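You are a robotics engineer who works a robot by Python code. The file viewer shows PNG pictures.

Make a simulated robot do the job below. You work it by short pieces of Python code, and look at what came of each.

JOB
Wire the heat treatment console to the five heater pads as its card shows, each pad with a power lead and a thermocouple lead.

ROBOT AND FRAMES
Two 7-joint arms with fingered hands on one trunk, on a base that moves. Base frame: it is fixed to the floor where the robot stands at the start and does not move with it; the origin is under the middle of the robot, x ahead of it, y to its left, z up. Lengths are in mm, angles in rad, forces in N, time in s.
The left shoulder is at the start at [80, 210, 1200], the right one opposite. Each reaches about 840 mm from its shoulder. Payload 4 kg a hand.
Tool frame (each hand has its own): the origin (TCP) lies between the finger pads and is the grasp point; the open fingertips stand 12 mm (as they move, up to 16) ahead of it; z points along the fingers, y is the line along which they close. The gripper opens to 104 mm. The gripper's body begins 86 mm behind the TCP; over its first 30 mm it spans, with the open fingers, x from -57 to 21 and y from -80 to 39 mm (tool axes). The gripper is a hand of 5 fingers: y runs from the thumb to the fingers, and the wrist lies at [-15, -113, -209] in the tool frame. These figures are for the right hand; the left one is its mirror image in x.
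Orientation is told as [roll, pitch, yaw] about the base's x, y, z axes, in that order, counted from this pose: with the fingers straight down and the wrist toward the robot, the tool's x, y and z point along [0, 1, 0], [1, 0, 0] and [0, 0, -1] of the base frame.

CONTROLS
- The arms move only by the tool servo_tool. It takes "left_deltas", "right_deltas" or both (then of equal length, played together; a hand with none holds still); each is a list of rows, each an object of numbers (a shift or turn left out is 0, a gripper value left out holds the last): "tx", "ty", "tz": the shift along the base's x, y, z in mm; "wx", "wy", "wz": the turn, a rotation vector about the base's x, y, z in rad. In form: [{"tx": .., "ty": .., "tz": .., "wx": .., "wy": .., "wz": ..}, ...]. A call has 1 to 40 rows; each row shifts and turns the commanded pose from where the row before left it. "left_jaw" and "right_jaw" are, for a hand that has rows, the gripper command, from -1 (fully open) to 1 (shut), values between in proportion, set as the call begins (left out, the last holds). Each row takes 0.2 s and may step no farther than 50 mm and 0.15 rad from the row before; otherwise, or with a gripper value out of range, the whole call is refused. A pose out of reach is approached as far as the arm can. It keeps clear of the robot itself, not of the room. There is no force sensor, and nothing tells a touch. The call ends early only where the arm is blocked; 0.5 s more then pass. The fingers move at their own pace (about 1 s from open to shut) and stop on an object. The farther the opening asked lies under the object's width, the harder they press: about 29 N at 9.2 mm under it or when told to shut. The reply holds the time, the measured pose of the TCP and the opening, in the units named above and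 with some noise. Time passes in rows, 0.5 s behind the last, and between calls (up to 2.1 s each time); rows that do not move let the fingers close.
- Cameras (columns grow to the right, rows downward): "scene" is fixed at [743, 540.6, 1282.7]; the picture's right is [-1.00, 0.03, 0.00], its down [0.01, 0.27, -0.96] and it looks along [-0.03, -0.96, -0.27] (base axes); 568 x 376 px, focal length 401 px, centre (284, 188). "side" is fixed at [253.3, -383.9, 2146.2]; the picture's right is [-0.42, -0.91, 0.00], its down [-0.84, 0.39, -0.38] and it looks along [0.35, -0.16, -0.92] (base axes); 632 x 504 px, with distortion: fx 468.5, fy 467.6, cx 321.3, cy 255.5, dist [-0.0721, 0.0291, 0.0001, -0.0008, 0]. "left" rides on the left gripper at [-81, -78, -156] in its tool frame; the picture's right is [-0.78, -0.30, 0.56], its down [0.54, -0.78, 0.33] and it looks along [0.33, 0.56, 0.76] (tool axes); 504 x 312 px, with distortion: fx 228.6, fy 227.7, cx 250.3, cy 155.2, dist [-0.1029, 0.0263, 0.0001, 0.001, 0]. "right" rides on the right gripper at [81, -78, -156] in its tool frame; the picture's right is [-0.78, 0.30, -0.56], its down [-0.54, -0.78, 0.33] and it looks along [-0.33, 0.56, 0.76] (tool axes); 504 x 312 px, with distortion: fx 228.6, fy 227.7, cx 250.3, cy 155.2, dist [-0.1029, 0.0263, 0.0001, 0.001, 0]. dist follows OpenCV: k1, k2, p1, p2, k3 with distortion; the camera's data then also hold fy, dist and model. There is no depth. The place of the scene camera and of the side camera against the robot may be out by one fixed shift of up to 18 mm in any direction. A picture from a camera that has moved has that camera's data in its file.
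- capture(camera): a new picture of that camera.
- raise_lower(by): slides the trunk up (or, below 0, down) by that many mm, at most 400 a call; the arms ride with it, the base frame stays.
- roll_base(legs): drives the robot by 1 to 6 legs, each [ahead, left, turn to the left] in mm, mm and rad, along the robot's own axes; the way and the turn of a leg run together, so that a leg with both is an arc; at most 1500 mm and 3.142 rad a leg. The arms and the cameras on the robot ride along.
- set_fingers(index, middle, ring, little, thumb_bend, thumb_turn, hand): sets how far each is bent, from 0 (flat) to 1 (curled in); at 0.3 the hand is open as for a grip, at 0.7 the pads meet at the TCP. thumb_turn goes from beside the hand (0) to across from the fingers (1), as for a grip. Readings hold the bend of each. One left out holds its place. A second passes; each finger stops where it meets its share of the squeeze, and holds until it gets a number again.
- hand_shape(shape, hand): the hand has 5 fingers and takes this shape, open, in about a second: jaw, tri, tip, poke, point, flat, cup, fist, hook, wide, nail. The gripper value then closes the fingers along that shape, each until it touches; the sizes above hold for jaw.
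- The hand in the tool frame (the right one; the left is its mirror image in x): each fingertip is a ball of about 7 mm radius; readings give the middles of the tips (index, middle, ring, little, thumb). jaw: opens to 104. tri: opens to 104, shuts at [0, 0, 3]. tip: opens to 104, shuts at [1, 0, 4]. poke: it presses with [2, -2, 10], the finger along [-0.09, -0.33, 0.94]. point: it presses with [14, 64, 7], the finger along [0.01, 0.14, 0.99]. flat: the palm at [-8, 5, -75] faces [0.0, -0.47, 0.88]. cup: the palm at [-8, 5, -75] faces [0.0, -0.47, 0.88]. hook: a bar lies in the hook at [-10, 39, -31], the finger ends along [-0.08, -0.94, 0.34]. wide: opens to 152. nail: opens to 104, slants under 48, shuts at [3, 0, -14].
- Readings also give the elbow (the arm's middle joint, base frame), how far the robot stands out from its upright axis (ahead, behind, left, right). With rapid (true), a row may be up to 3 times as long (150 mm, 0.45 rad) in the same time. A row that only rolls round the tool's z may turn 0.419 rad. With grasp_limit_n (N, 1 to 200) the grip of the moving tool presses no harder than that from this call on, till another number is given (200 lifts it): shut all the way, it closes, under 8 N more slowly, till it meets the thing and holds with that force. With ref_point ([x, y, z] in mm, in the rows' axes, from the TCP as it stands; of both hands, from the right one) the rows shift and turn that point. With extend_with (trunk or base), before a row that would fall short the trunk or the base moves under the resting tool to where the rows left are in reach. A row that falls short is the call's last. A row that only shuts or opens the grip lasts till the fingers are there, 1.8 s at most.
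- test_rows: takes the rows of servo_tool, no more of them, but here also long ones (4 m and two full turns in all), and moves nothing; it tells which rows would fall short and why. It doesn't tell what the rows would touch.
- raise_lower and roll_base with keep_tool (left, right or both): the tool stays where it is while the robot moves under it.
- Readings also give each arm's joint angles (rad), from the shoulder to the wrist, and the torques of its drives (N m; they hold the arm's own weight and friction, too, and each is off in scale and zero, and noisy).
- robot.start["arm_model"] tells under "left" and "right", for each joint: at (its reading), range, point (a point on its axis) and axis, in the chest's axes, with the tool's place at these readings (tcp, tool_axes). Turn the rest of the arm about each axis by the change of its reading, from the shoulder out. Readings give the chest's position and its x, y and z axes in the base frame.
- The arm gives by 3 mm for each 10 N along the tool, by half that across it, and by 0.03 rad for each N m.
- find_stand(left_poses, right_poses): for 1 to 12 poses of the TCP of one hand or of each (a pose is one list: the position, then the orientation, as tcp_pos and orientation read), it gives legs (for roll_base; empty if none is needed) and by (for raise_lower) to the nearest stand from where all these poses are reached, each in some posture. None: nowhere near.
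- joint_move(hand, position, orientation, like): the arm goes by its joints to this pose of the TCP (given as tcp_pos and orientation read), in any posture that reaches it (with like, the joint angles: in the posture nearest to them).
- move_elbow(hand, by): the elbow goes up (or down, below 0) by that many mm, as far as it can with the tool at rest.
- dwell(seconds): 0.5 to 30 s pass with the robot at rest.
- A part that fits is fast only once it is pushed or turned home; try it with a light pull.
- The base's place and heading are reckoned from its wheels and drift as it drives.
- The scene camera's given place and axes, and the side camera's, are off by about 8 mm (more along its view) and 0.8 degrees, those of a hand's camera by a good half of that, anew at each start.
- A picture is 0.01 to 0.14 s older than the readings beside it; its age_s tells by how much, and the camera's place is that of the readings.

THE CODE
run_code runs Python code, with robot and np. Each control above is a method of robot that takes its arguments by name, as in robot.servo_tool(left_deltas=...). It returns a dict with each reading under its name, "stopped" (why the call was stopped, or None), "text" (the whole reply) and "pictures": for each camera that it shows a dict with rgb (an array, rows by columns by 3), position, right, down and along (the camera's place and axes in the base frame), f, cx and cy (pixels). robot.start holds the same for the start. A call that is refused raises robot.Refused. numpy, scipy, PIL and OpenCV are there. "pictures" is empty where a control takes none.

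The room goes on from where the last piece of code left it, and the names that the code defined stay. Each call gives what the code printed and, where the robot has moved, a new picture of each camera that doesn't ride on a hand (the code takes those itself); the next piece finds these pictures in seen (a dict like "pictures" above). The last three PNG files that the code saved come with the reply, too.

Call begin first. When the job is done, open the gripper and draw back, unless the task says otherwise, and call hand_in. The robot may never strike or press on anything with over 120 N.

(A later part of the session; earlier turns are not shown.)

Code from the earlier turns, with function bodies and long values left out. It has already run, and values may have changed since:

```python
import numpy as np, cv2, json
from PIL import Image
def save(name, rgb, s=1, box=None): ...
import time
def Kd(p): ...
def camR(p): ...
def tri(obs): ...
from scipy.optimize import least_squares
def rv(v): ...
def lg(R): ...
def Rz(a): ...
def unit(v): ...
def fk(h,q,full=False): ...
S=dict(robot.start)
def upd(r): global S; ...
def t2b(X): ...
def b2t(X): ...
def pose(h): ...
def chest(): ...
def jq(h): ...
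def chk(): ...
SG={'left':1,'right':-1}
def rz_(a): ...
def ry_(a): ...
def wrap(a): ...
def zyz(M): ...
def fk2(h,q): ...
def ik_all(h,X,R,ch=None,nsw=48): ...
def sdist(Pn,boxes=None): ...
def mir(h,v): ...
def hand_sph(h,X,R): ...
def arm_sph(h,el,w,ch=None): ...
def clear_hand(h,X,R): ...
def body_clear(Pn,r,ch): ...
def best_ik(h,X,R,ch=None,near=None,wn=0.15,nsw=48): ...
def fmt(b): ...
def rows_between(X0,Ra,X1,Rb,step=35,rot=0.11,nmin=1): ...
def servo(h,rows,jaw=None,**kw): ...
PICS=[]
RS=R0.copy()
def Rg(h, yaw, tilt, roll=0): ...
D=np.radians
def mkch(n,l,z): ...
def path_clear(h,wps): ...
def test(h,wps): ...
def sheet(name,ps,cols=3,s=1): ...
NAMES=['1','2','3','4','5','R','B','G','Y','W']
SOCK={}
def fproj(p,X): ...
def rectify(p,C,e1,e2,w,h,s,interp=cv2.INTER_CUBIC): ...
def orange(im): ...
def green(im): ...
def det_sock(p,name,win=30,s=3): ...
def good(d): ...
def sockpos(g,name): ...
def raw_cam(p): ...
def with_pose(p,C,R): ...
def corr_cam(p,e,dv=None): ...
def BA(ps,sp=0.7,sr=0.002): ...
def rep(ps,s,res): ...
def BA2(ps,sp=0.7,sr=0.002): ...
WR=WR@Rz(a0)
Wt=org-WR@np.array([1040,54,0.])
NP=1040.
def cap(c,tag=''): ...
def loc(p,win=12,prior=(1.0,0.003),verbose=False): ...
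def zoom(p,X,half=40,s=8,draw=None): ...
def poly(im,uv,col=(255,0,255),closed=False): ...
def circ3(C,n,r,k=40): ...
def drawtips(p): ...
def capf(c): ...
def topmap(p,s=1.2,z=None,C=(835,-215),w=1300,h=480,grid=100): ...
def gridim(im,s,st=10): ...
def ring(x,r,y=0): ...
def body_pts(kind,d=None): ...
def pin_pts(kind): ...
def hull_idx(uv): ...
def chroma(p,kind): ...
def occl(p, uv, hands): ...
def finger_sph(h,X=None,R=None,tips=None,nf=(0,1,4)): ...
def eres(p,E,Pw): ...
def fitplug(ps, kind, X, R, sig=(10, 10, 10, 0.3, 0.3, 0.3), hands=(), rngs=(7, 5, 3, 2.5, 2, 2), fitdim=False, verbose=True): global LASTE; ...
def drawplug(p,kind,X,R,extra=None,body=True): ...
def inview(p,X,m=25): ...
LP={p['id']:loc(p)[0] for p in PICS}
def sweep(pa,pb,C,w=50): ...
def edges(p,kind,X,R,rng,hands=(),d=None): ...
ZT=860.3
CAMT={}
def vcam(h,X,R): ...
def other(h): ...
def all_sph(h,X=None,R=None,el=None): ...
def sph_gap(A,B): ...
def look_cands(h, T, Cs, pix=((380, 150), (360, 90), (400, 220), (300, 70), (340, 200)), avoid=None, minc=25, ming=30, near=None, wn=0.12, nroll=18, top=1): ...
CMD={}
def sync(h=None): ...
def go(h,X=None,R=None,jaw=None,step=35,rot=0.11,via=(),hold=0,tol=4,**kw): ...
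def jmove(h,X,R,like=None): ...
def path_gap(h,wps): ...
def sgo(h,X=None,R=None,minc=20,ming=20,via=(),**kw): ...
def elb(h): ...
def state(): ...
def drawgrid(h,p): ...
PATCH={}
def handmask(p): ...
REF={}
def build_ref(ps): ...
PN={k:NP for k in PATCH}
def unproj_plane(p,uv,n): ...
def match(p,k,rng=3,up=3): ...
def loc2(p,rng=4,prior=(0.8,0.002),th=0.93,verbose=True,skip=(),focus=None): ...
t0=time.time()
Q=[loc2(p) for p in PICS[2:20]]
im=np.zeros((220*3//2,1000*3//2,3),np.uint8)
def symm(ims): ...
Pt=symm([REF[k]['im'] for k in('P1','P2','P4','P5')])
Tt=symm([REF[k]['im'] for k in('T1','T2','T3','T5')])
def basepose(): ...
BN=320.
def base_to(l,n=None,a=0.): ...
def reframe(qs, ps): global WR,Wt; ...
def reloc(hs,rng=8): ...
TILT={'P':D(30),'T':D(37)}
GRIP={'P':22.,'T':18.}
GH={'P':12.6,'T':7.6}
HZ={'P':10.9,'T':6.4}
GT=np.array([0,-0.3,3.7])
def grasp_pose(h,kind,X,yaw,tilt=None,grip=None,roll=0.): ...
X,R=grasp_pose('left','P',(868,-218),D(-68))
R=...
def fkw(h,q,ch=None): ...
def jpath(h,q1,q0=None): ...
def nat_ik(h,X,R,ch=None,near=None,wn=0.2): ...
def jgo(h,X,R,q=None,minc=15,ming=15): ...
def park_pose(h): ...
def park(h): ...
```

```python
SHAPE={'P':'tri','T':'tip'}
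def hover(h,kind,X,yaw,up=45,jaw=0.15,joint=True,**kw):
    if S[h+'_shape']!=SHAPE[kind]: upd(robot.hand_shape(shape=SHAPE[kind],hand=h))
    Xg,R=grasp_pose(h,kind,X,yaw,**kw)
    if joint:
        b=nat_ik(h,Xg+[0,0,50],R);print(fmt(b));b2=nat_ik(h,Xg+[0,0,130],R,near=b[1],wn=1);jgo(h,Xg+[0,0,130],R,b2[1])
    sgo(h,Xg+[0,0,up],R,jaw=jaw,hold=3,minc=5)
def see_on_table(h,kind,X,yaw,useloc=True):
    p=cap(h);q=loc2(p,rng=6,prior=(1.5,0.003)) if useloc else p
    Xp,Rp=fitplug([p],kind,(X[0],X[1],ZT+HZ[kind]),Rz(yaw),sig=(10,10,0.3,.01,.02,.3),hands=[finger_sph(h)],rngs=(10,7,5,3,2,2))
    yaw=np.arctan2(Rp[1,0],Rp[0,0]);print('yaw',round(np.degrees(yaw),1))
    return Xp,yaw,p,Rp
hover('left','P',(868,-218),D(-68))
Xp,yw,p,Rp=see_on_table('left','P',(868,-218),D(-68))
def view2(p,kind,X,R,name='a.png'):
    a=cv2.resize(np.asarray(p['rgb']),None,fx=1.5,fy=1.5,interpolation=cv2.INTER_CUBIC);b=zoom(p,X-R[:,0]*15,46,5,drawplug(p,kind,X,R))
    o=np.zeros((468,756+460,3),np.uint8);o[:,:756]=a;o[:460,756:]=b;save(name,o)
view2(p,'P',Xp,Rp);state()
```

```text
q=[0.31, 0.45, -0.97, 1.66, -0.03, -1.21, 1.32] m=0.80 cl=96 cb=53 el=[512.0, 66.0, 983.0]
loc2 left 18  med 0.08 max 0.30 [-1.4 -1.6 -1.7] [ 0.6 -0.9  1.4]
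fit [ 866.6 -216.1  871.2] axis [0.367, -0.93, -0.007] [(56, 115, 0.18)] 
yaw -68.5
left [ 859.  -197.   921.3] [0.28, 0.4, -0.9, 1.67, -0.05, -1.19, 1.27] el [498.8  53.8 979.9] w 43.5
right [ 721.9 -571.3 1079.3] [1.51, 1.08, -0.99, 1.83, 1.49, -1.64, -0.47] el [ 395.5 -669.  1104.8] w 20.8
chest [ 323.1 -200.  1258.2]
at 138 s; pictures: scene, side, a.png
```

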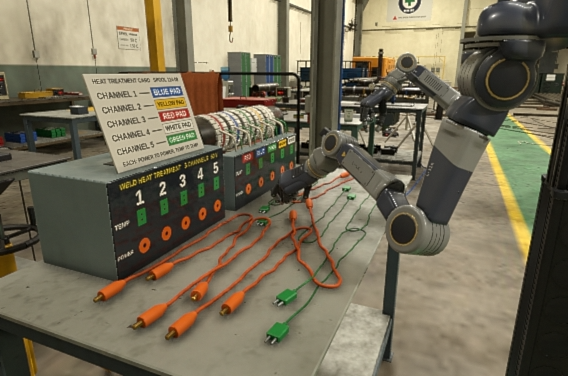

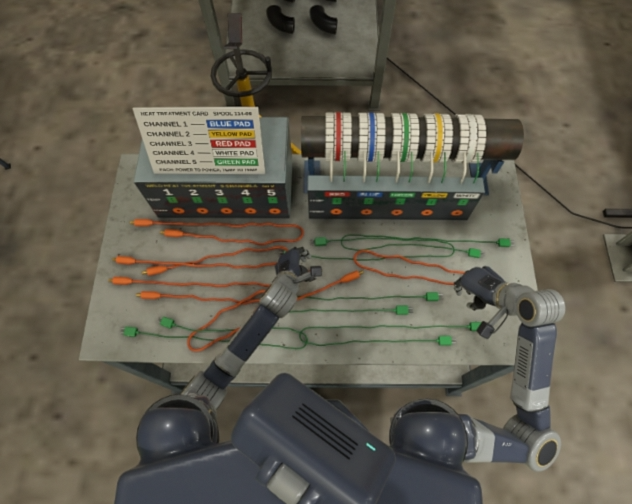

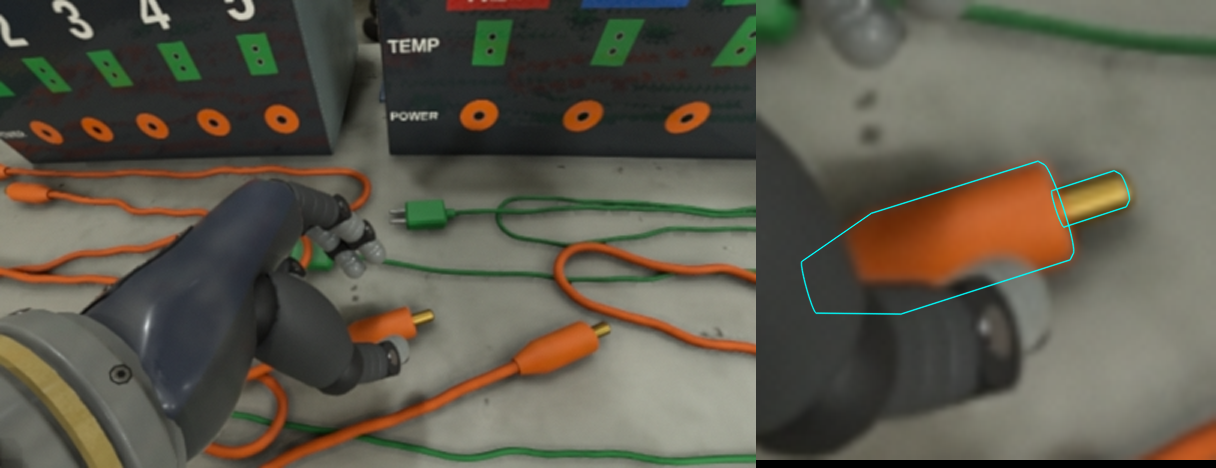

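```python
reloc(['left'])
go('left',CMD['left'][0]+[0,0,110]);park('left')
base_to(-130)
hover('right','T',(958,-210),D(90),jaw=0.15)
reloc(['right'])
Xp,yw,p,Rp=see_on_table('right','T',(958,-210),D(90))
view2(p,'T',Xp,Rp);state();print(S['right_fingertips'])
```

```text
loc2 left 18  med 0.08 max 0.27 [-1.5 -1.7 -1.9] [ 0.7 -1.6  1.5]
reframe [1.4 1.2 0.4] yaw -0.0010
base [325.343, -127.518, -0.003] dt 2.1
q=[0.44, 0.68, -0.67, 1.17, 0.87, -0.96, 0.28] m=1.05 cl=105 cb=87 el=[555.0, -425.0, 1016.0]
loc2 right 15  med 0.10 max 0.36 [ 2.1  2.4 -0.2] [-0.1 -0.9 -0.9]
reframe [-2.4 -2.3  0. ] yaw 0.0006
loc2 right 15  med 0.10 max 0.36 [-0.1  0.1 -0.2] [-0.1 -0.8 -0.3]
fit [ 960.2 -208.5  866.7] axis [-0.094, 0.996, -0.001] [(56, 94, 0.25)] 
yaw 95.4
left [ 724.1  243.1 1078.9] [1.56, 1.1, -1.02, 1.84, 1.52, -1.61, -0.47] el [ 395.   344.4 1112.7] w 43.6
right [ 961.4 -227.5  916.1] [0.41, 0.65, -0.61, 1.18, 0.85, -0.97, 0.25] el [ 557.5 -416.1 1006.2] w 41.0
chest [ 329.  -127.4 1257.1]
[[-0.2, 28.8, 4.0], [-9.3, -3.8, -47.4], [-24.7, -6.6, -55.4], [-37.5, -8.0, -60.6], [0.3, -30.0, 2.8]]
at 150 s; pictures: scene, side, a.png
```

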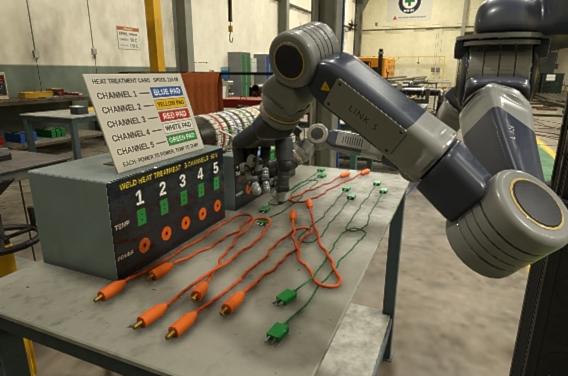

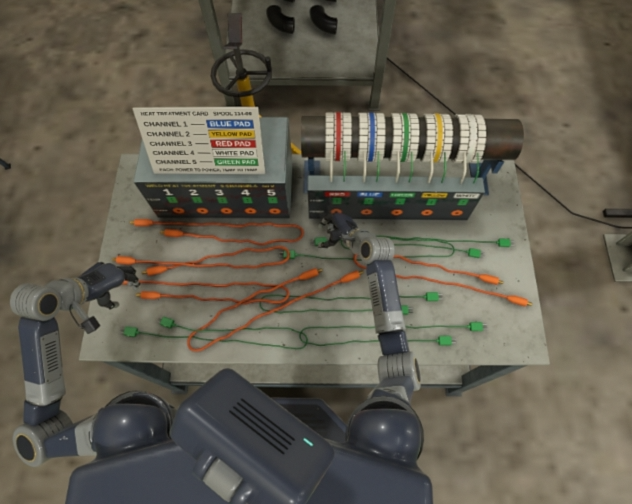

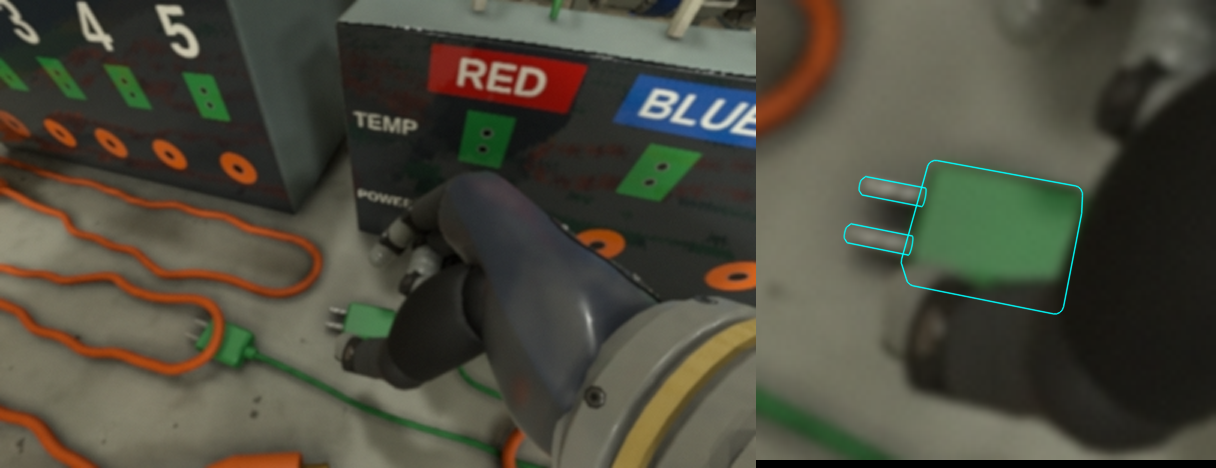

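```python
def palm_mask(h):
    m=np.zeros((312,504),np.uint8);pl_=np.array([[0,205],[55,203],[125,148],[165,116],[190,116],[205,135],[205,185],[228,205],[240,225],[240,255],[225,264],[175,245],[160,280],[128,312],[0,312]])
    if h=='right': pl_=np.c_[497-pl_[:,0],pl_[:,1]-3];pl_[[0,-1],0]=504;pl_[[-2,-1],1]=312
    cv2.fillPoly(m,[pl_.astype(np.int32)],1);return m>0
PM={h:palm_mask(h) for h in('left','right')}
def occl(p,uv,hands):
    m=np.zeros(len(uv),bool)
    for C,r in hands:
        c=fproj(p,C);dd=np.linalg.norm(C-p['position'],axis=1);rr=p['f']*r/dd*1.1+1.2
        m|=(np.linalg.norm(uv[:,None]-c[None],axis=2)<rr[None]).any(1)
    if p['cam'] in PM: m|=PM[p['cam']][np.clip(uv[:,1],0,311).astype(int),np.clip(uv[:,0],0,503).astype(int)]
    return m
def finger_sph(h,X=None,R=None,tips=None,nf=(0,1,4)):
    if X is None: X,R=CMD[h];tips=np.array(S[h+'_fingertips'])
    C=[];r=[]
    for i in nf:
        if tips[i][2]<-25: continue
        d=np.array([0,0.42,-0.9]) if i<4 else np.array([0,-0.42,-0.9])
        for t in(0,5,10,15,20,26,32,39,46): C.append(tips[i]+d*t);r.append((7.3 if i<4 else 8)+t*0.06)
    return X+np.array(C)@R.T,np.array(r)
def hover(h,kind,X,yaw,up=45,back=45,jaw=0.15,joint=True,**kw):
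    if S[h+'_shape']!=SHAPE[kind]: upd(robot.hand_shape(shape=SHAPE[kind],hand=h))
    Xg,R=grasp_pose(h,kind,X,yaw,**kw);Xg=Xg-Rz(yaw)[:,0]*back
    if joint:
        b=nat_ik(h,Xg+[0,0,30],R);print(fmt(b));b2=nat_ik(h,Xg+[0,0,130],R,near=b[1],wn=1);jgo(h,Xg+[0,0,130],R,b2[1])
    sgo(h,Xg+[0,0,up],R,jaw=jaw,hold=3,minc=5)
def grab(h,kind,X,yaw,lim=25,lift=25,dz=0,**kw):
    Xg,R=grasp_pose(h,kind,X,yaw,**kw);Xg=Xg+[0,0,dz]
    go(h,Xg+[0,0,30],R,hold=1);go(h,Xg,R,step=10,hold=2);print('down err',pose(h)[0]-Xg)
    go(h,jaw=1,hold=6,grasp_limit_n=lim);print('width',S[h+'_gripper_width'],[S[h+'_fingertips'][i] for i in(0,1,4)])
    go(h,Xg+[0,0,lift],R,step=8,hold=1);print('width',S[h+'_gripper_width'],[S[h+'_fingertips'][i] for i in(0,1,4)])
    Rp=Rz(yaw);Xp=np.array([X[0],X[1],ZT+HZ[kind]]);HELD[h]=(kind,R.T@(Xp-Xg),R.T@Rp)
HELD={}
def held_pose(h,X=None,R=None):
    if X is None: X,R=CMD[h]
    k,t,Q=HELD[h];return X+R@t,R@Q
hover('right','T',Xp,yw,joint=False)
Xp,yw,p,Rp=see_on_table('right','T',Xp,yw)
im1=zoom(p,Xp-Rp[:,0]*15,46,5,drawplug(p,'T',Xp,Rp))
grab('right','T',Xp,yw)
p=cap('right');Xh,Rh=held_pose('right')
sheet('a.png',[im1,zoom(p,Xh-Rh[:,0]*15,46,5,drawplug(p,'T',Xh,Rh))],2)
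```

```text
loc2 right 13  med 0.14 max 0.33 [-2.  -0.6 -0.7] [ 0.8 -1.5  0.9]
fit [ 962.2 -208.7  866.7] axis [-0.096, 0.995, -0.003] [(83, 90, 0.14)] 
yaw 95.5
down err [0.  0.1 0.2]
width 16.5 [[1.1, 15.2, 4.3], [-9.1, -3.1, -56.2], [2.0, -18.8, 3.3]]
width 18.6 [[1.0, 15.0, 3.8], [-8.8, -2.0, -59.0], [2.0, -18.8, 3.3]]
at 157 s; pictures: scene, side, a.png
```

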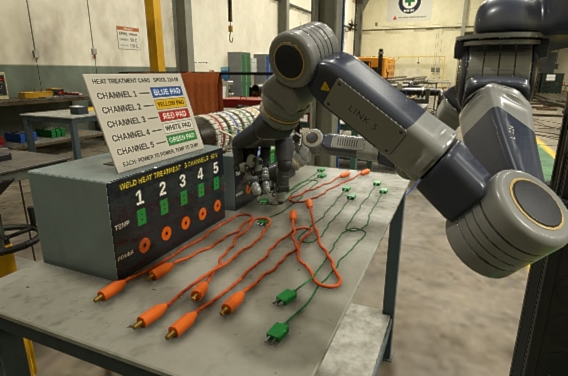

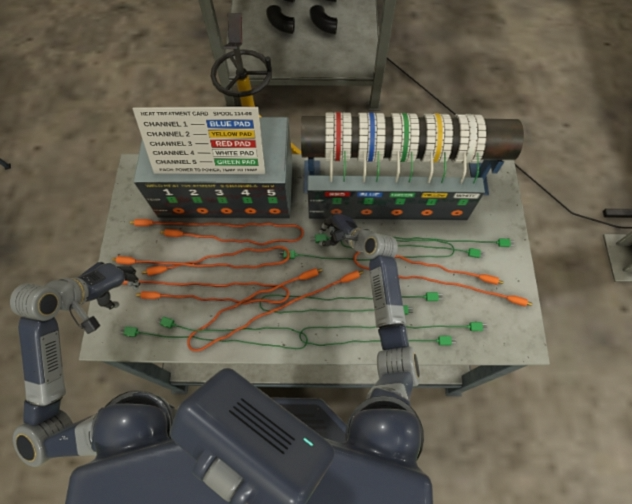

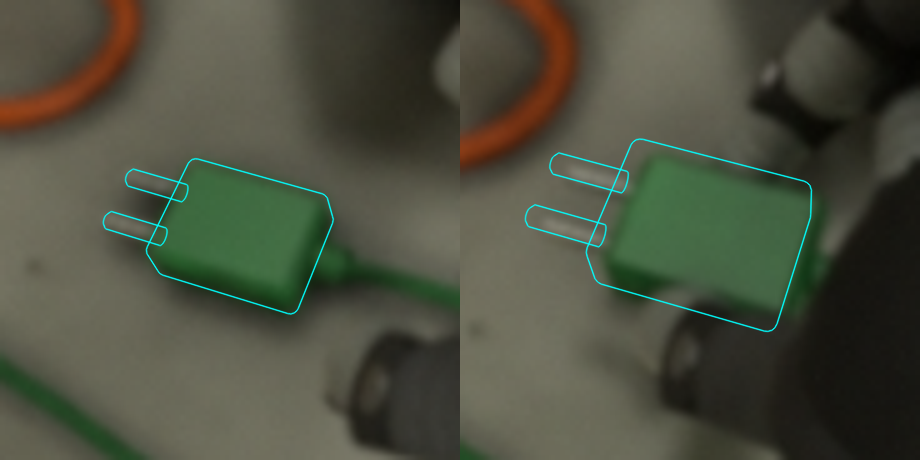

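```python
def inhand(h,verbose=True):
    k=HELD[h][0];p=cap(h);X,R=CMD[h];q=with_pose(p,X+R@CAMT[h][0],R@CAMT[h][1]);Xh,Rh=held_pose(h)
    Xf,Rf=fitplug([q],k,Xh,Rh,sig=(4,1.5,1.0,.1,.3,.1),hands=[finger_sph(h)],rngs=(7,5,3,2,2),verbose=False)
    if verbose: print('in hand: shift',Rh.T@(Xf-Xh),'turn deg',np.degrees(lg(Rh.T@Rf)),'edges',len(LASTE[0]['t']),'w',S[h+'_gripper_width'])
    return zoom(q,Xf-Rf[:,0]*15,40,5,drawplug(q,k,Xf,Rf)),Xf,Rf
im1,_,_=inhand('right')
sgo('right',(900,-200,1050),step=20)
sgo('right',(820,-150,1180),step=20,hold=3)
im2,_,_=inhand('right')
sheet('a.png',[im1,im2],2)
save('b.png',topmap(capf('side'),1.0));state()
```

```text
in hand: shift [-1.6  0.9 -0.1] turn deg [28.7 -4.7  5.3] edges 57 w 18.6
in hand: shift [-1.3  1.1 -0.8] turn deg [-2.5  0.9 -1. ] edges 64 w 18.4
left [ 724.4  243.1 1078.9] [1.56, 1.1, -1.02, 1.84, 1.52, -1.61, -0.47] el [ 396.4  348.7 1112.9] w 43.6
right [ 819.  -150.8 1180. ] [0.33, 1.0, -0.56, 1.87, 0.88, -1.69, 0.95] el [ 630.4 -427.7 1083.8] w 18.4
chest [ 329.2 -127.  1257. ]
at 164 s; pictures: scene, side, a.png, b.png
```

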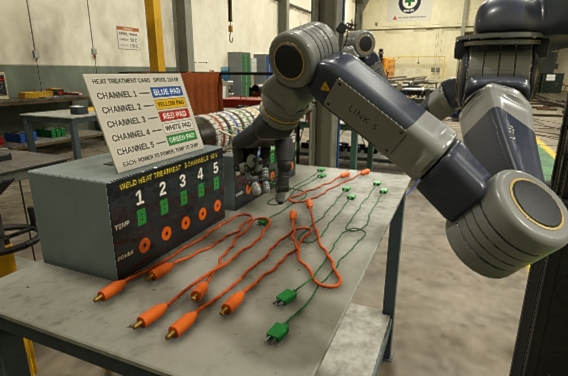

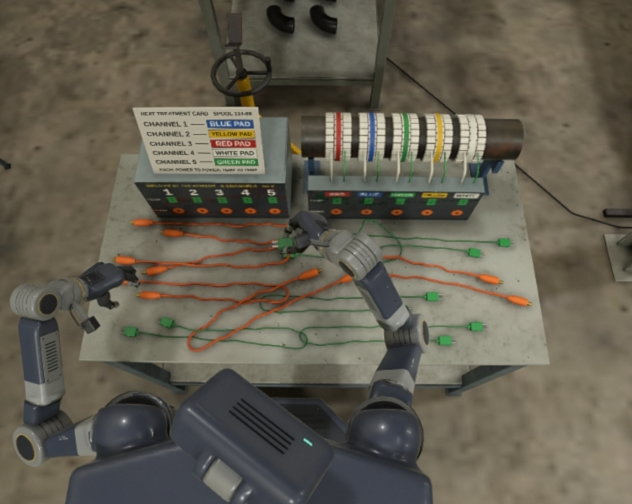

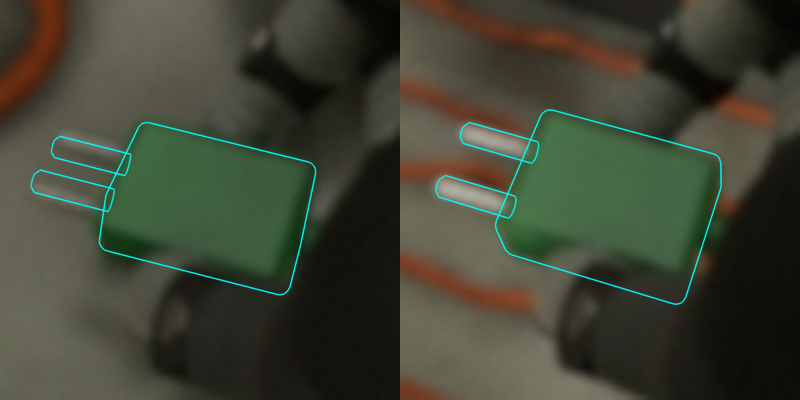

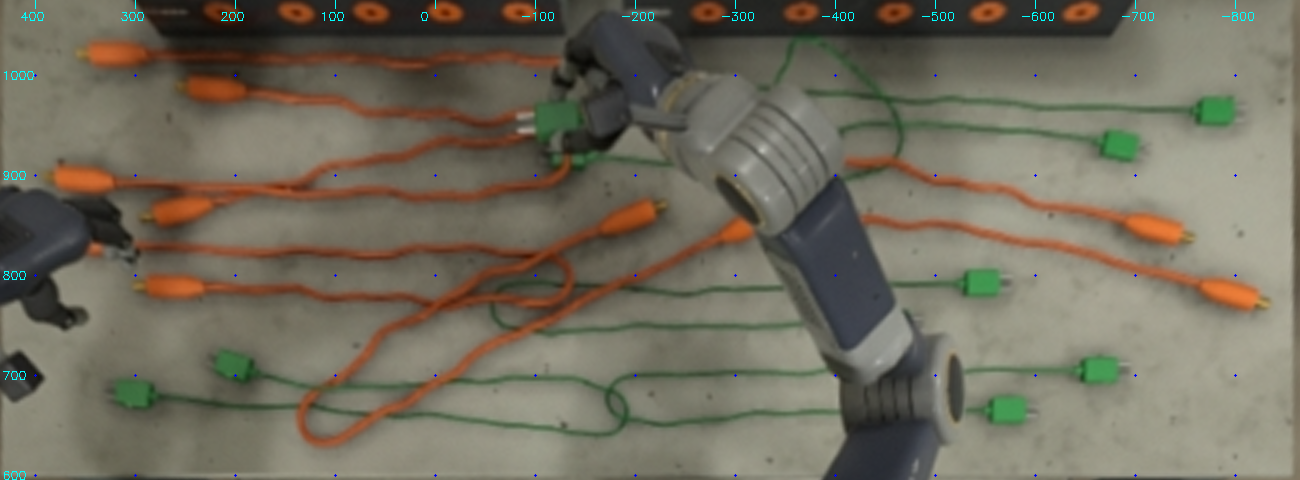

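```python
sgo('right',(800,-40,1330),step=20,hold=3)
def fixview(name='a.png'):
    a=capf('side');b=capf('scene')
    A=np.array(Image.fromarray(a['rgb']).crop((70,110,570,380)).resize((1000,540),Image.BICUBIC));B=np.array(Image.fromarray(b['rgb']).crop((130,60,430,330)).resize((600,540),Image.BICUBIC))
    save(name,np.hstack([A,B]))
fixview();state()
```

```text
left [ 724.4  242.9 1079. ] [1.56, 1.1, -1.02, 1.84, 1.51, -1.61, -0.47] el [ 391.5  346.8 1115.2] w 43.6
right [ 801.8  -40.8 1329.9] [-0.04, 1.52, -0.52, 1.55, 0.89, -1.83, 1.24] el [ 703.  -338.9 1227.3] w 18.4
chest [ 329.5 -127.2 1259.8]
at 168 s; pictures: scene, side, a.png
```

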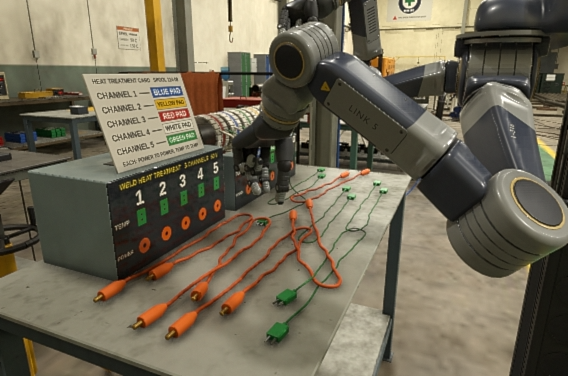

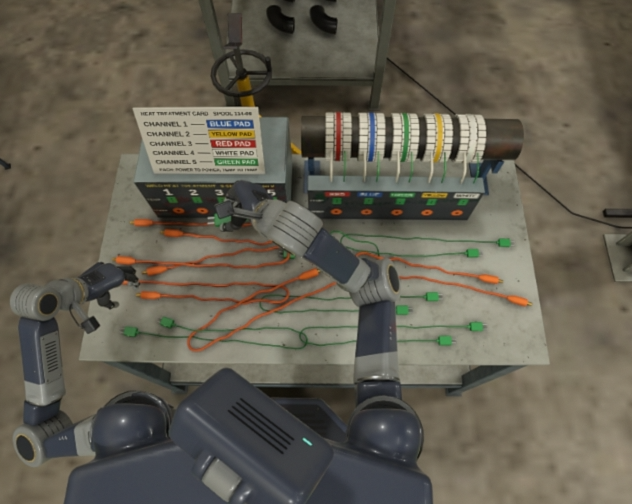

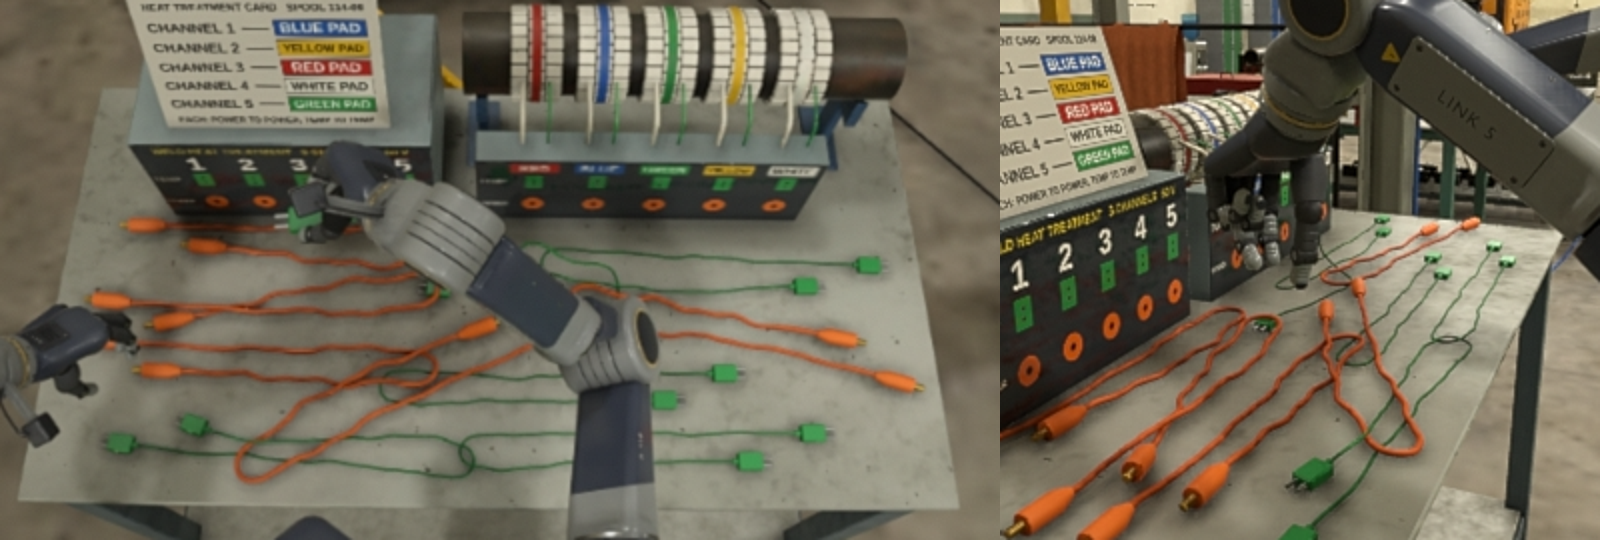

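```python
def trunk(by,**kw):
    upd(robot.raise_lower(by=float(by),**kw))
    for h in CMD:
        if kw.get('keep_tool') not in(h,'both'): CMD[h]=(CMD[h][0]+[0,0,by],CMD[h][1])
trunk(130)
sgo('right',(800,20,1470),step=20,hold=3)
fixview();state()
```

```text
go right off by [ 3.1 -2.3 -2.2] 0.003
left [ 722.8  243.8 1210.1] [1.56, 1.1, -1.02, 1.84, 1.52, -1.61, -0.47] el [ 394.4  346.2 1243.2] w 43.6
right [ 803.1   17.7 1467.8] [-0.18, 1.59, -0.59, 1.41, 0.82, -1.76, 1.28] el [ 702.2 -298.6 1376.9] w 18.4
chest [ 328.9 -125.8 1388.9]
at 175 s; pictures: scene, side, a.png
```

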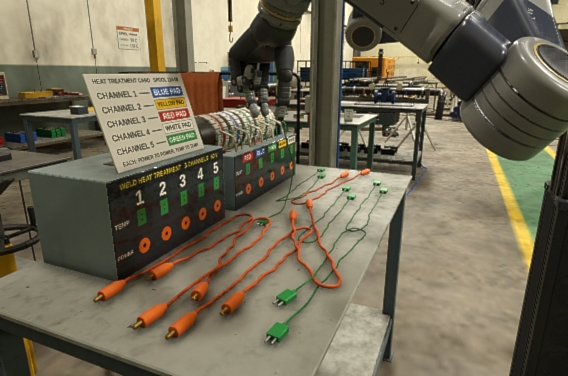

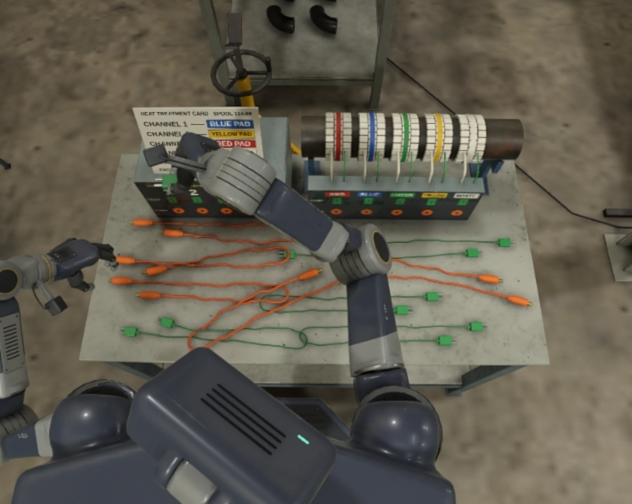

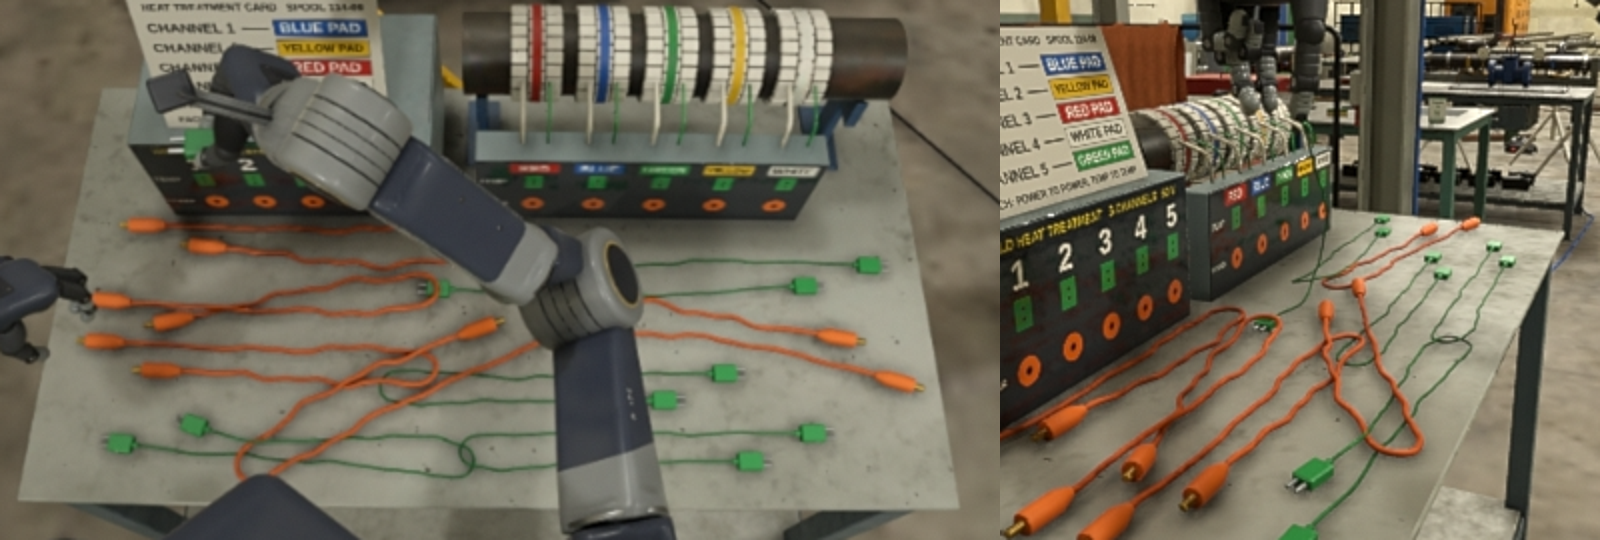

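```python
sgo('right',(730,-280,1450),step=25)
trunk(-130)
base_to(-280)
print(CMD['right'][0])
Xg,R=grasp_pose('right','T',(700,-790),D(-10))
print(fmt(nat_ik('right',Xg,R)))
sgo('right',(730,-620,1130),Rg('right',D(50),TILT['T']),step=25)
sgo('right',Xg+[0,0,60],R,step=25,hold=3)
fixview();state()
```

```text
base [322.139, -285.416, -0.007] dt 3.0
[ 721.8 -437.1 1320.6]
q=[-0.55, 0.89, 2.13, 1.86, -0.04, -0.67, -0.06] m=0.43 cl=118 cb=47 el=[594.0, -355.0, 1079.0]
left [ 716.2   85.1 1078.4] [1.56, 1.09, -1.02, 1.84, 1.51, -1.61, -0.47] el [ 388.7  187.  1113.3] w 43.6
right [ 680.3 -789.6  932. ] [1.6, -0.11, -0.78, 2.02, -0.26, -1.08, 1.12] el [ 385.1 -446.6  963.8] w 18.2
chest [ 320.6 -283.4 1260.2]
at 191 s; pictures: scene, side, a.png
```

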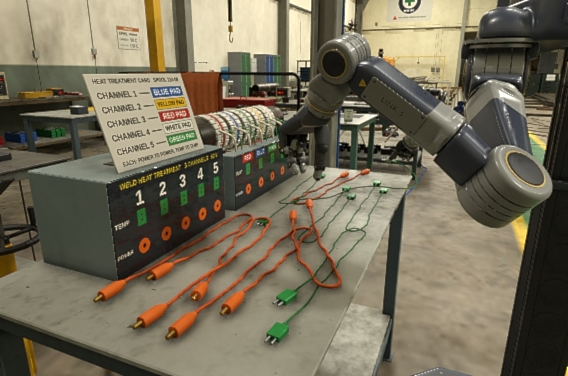

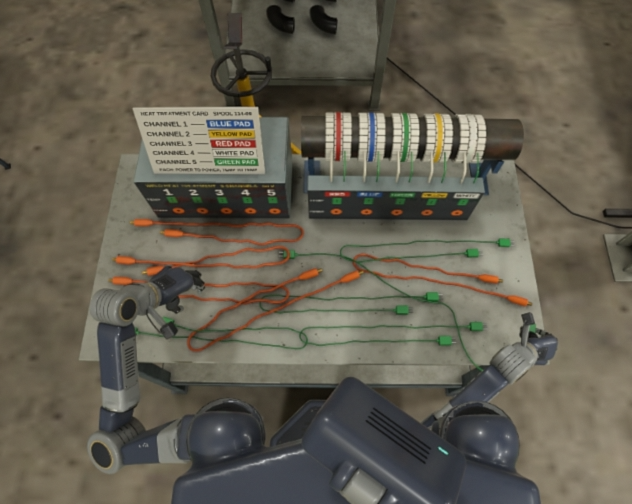

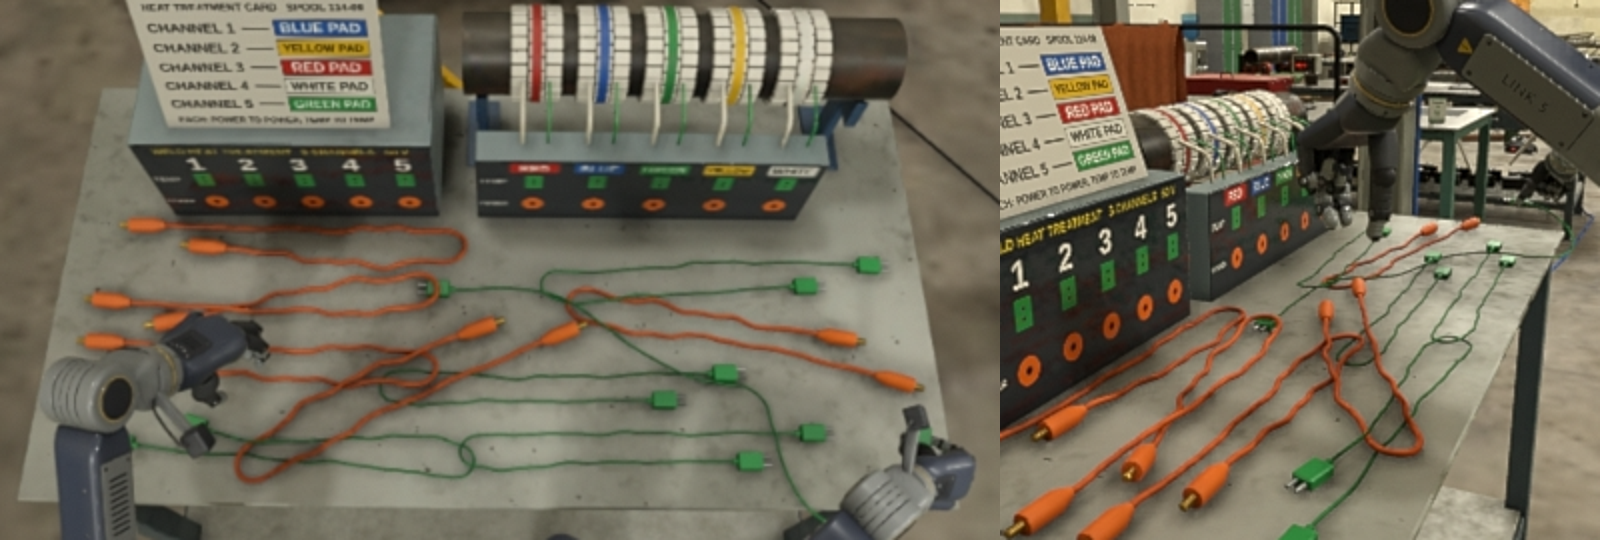

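```python
def place(h,X,yaw,up=60,jaw=0.15):
    k,t,Q=HELD[h];R=Rz(yaw)@Q.T;Xg=np.array([X[0],X[1],ZT+HZ[k]+0.7])-R@t
    sgo(h,Xg+[0,0,up],R,step=20,minc=5);go(h,Xg+[0,0,12],R,step=15);go(h,Xg,R,step=6,hold=2)
    go(h,jaw=jaw,hold=5);go(h,Xg+[0,0,70],R,step=15);HELD.pop(h)
Xg,R=grasp_pose('right','T',(712,-800),D(-65))
print(fmt(nat_ik('right',Xg,R)))
sgo('right',Xg+[0,0,50],R,step=25,hold=3)
fixview();state()
```

```text
q=[-0.52, 0.94, 1.72, 1.38, -1.86, -1.03, 2.31] m=0.69 cl=113 cb=51 el=[599.0, -355.0, 1086.0]
left [ 716.3   84.8 1078.5] [1.56, 1.09, -1.02, 1.84, 1.51, -1.61, -0.47] el [ 386.7  187.7 1115.9] w 43.6
right [ 704.  -784.7  920.5] [0.85, 0.44, -0.73, 1.51, -0.62, -2.02, 2.48] el [ 461.  -592.2  982. ] w 18.8
chest [ 320.2 -285.8 1260.4]
at 194 s; pictures: scene, side, a.png
```

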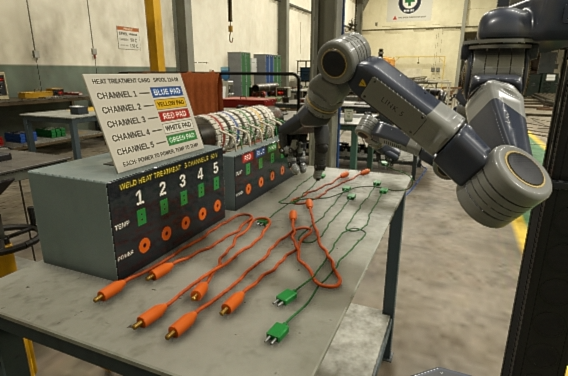

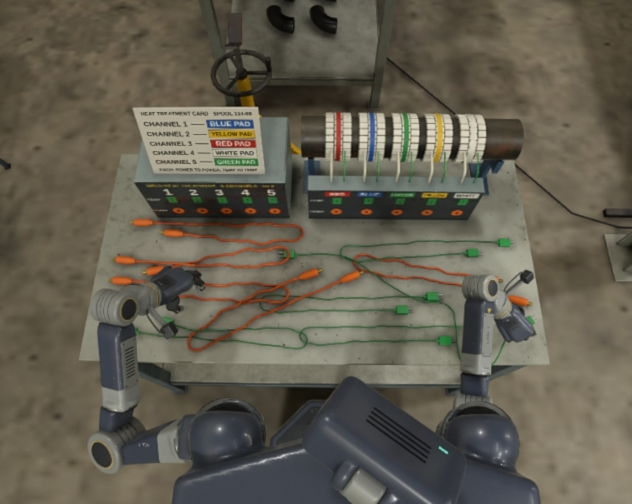

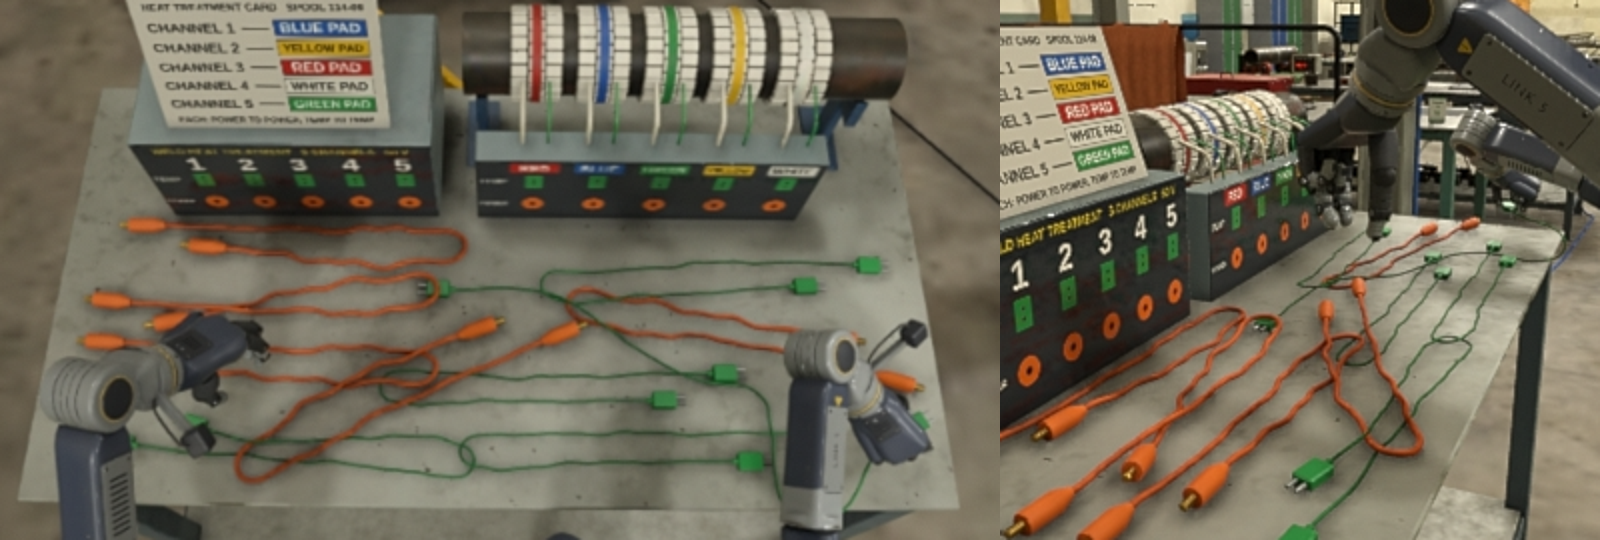

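```python
place('right',(725,-805),D(-65),up=40)
sgo('right',CMD['right'][0]+[0,60,90],Rg('right',D(10),D(30)))
state()
hover('right','T',(917,-118),D(88),up=50,back=40)
reloc(['right'])
Xp,yw,p,Rp=see_on_table('right','T',(917,-118),D(88))
view2(p,'T',Xp,Rp);save('b.png',topmap(capf('side'),1.0))
```

```text
left [ 716.3   84.7 1078.5] [1.56, 1.09, -1.02, 1.84, 1.51, -1.61, -0.47] el [ 386.7  187.7 1115.9] w 43.6
right [ 717.9 -729.  1030.6] [1.09, 0.27, -0.48, 2.19, -0.04, -1.64, 0.96] el [ 420.6 -554.5  968.9] w 44.3
chest [ 319.8 -285.9 1260.6]
q=[-0.02, 0.67, -0.75, 1.14, 0.39, -0.77, 0.96] m=1.10 cl=102 cb=51 el=[570.0, -506.0, 1017.0]
loc2 right 18  med 0.14 max 0.39 [-1.4  1.2  0.3] [ 0.2 -0.7  2.2]
reframe [ 1.6 -1.7 -0.1] yaw -0.0015
loc2 right 18  med 0.13 max 0.40 [ 0.  -0.2  0.2] [ 0.2 -0.6  0.6]
fit [ 919.6 -117.2  866.7] axis [0.021, 1.0, -0.002] [(67, 89, 0.31)] 
yaw 88.8
at 208 s; pictures: scene, side, a.png, b.png
```

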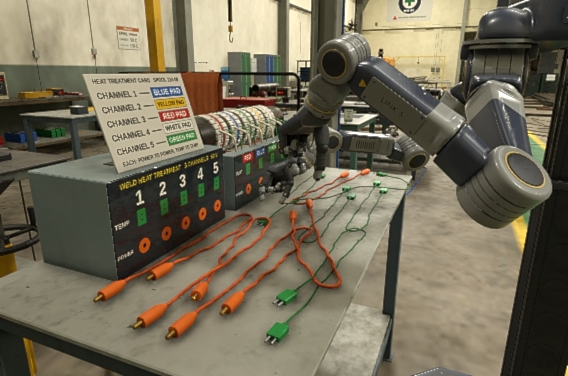

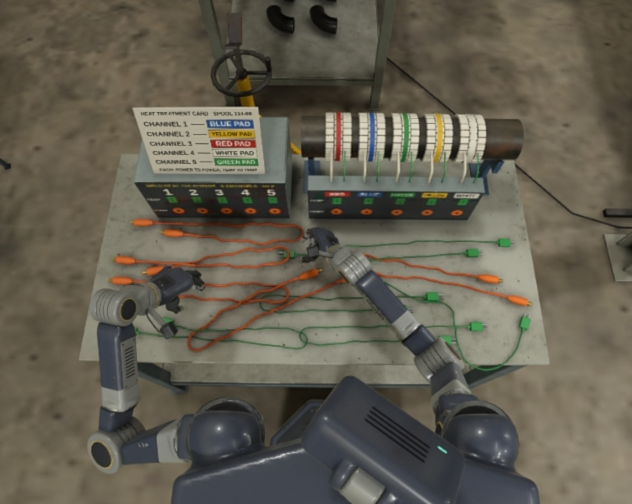

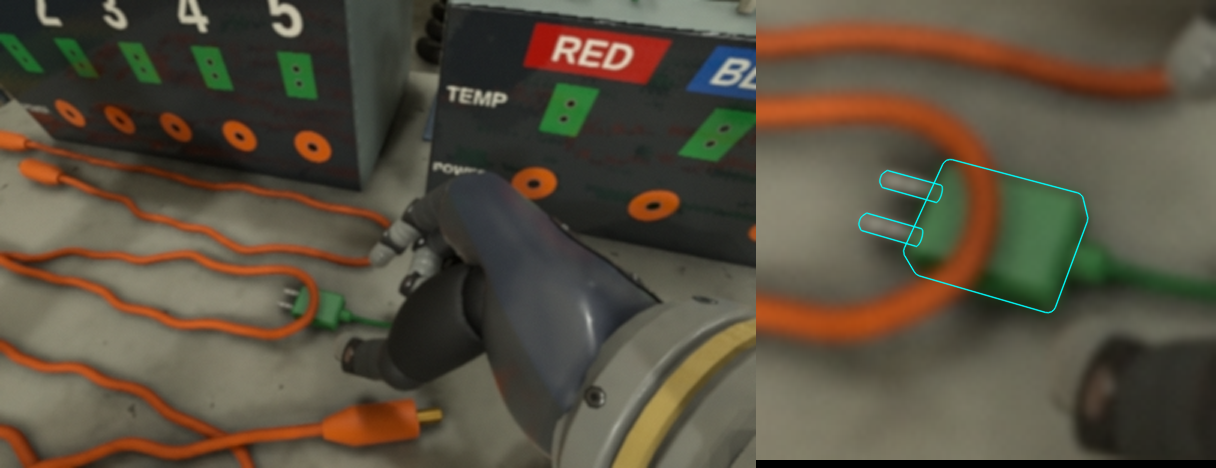

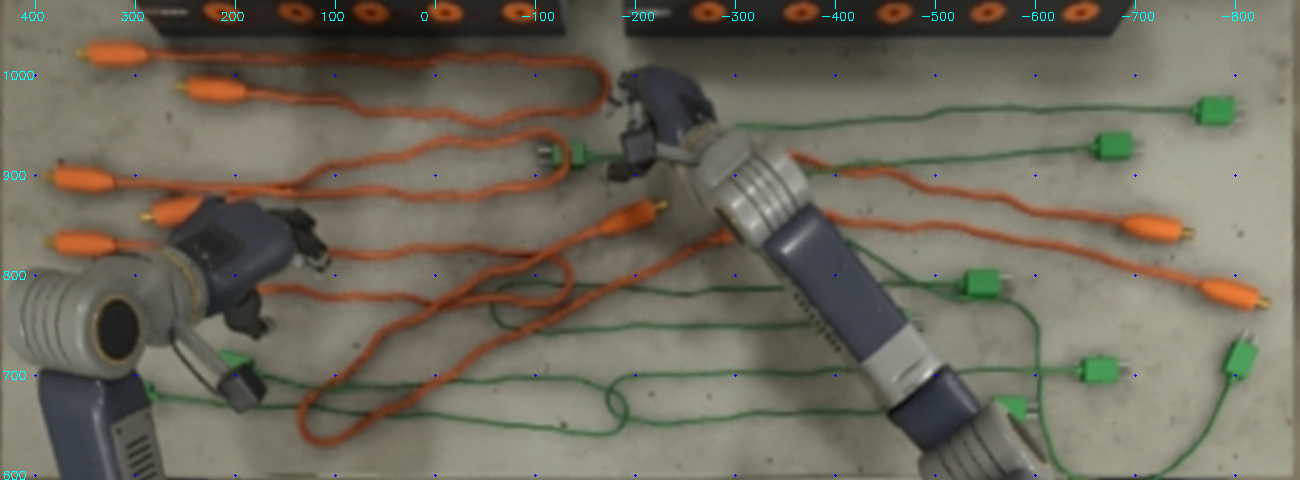

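```python
go('right',jaw=0.28,hold=3)
grab('right','T',Xp,yw,grip=25,lift=2)
go('right',CMD['right'][0]+[0,-45,2],step=10,hold=1)
go('right',CMD['right'][0]+[-10,0,80],step=15,hold=1)
im1,_,_=inhand('right');sheet('b.png',[im1],1)
sgo('right',(760,-170,990),step=20,hold=3,ming=15)
fixview();state()
```

```text
down err [-0.1  0.3  0.3]
width 20.0 [[-0.4, 15.2, 3.9], [-7.8, -4.3, -56.1], [-0.5, -19.3, 3.4]]
width 20.0 [[-0.4, 15.2, 3.9], [-8.5, -3.1, -59.2], [-0.5, -19.3, 3.4]]
in hand: shift [-0.5  1.4 -1.9] turn deg [-13.1   7.6  -2.6] edges 64 w 20.6
left [ 714.5   85.2 1079.9] [1.56, 1.1, -1.02, 1.84, 1.51, -1.61, -0.47] el [ 385.6  190.1 1111. ] w 43.6
right [ 759.7 -172.8  990.5] [0.07, 0.43, -0.9, 1.86, 0.12, -1.26, 1.19] el [ 508.3 -516.3  982.4] w 20.6
chest [ 320.4 -282.4 1260. ]
at 220 s; pictures: scene, side, b.png, a.png
```

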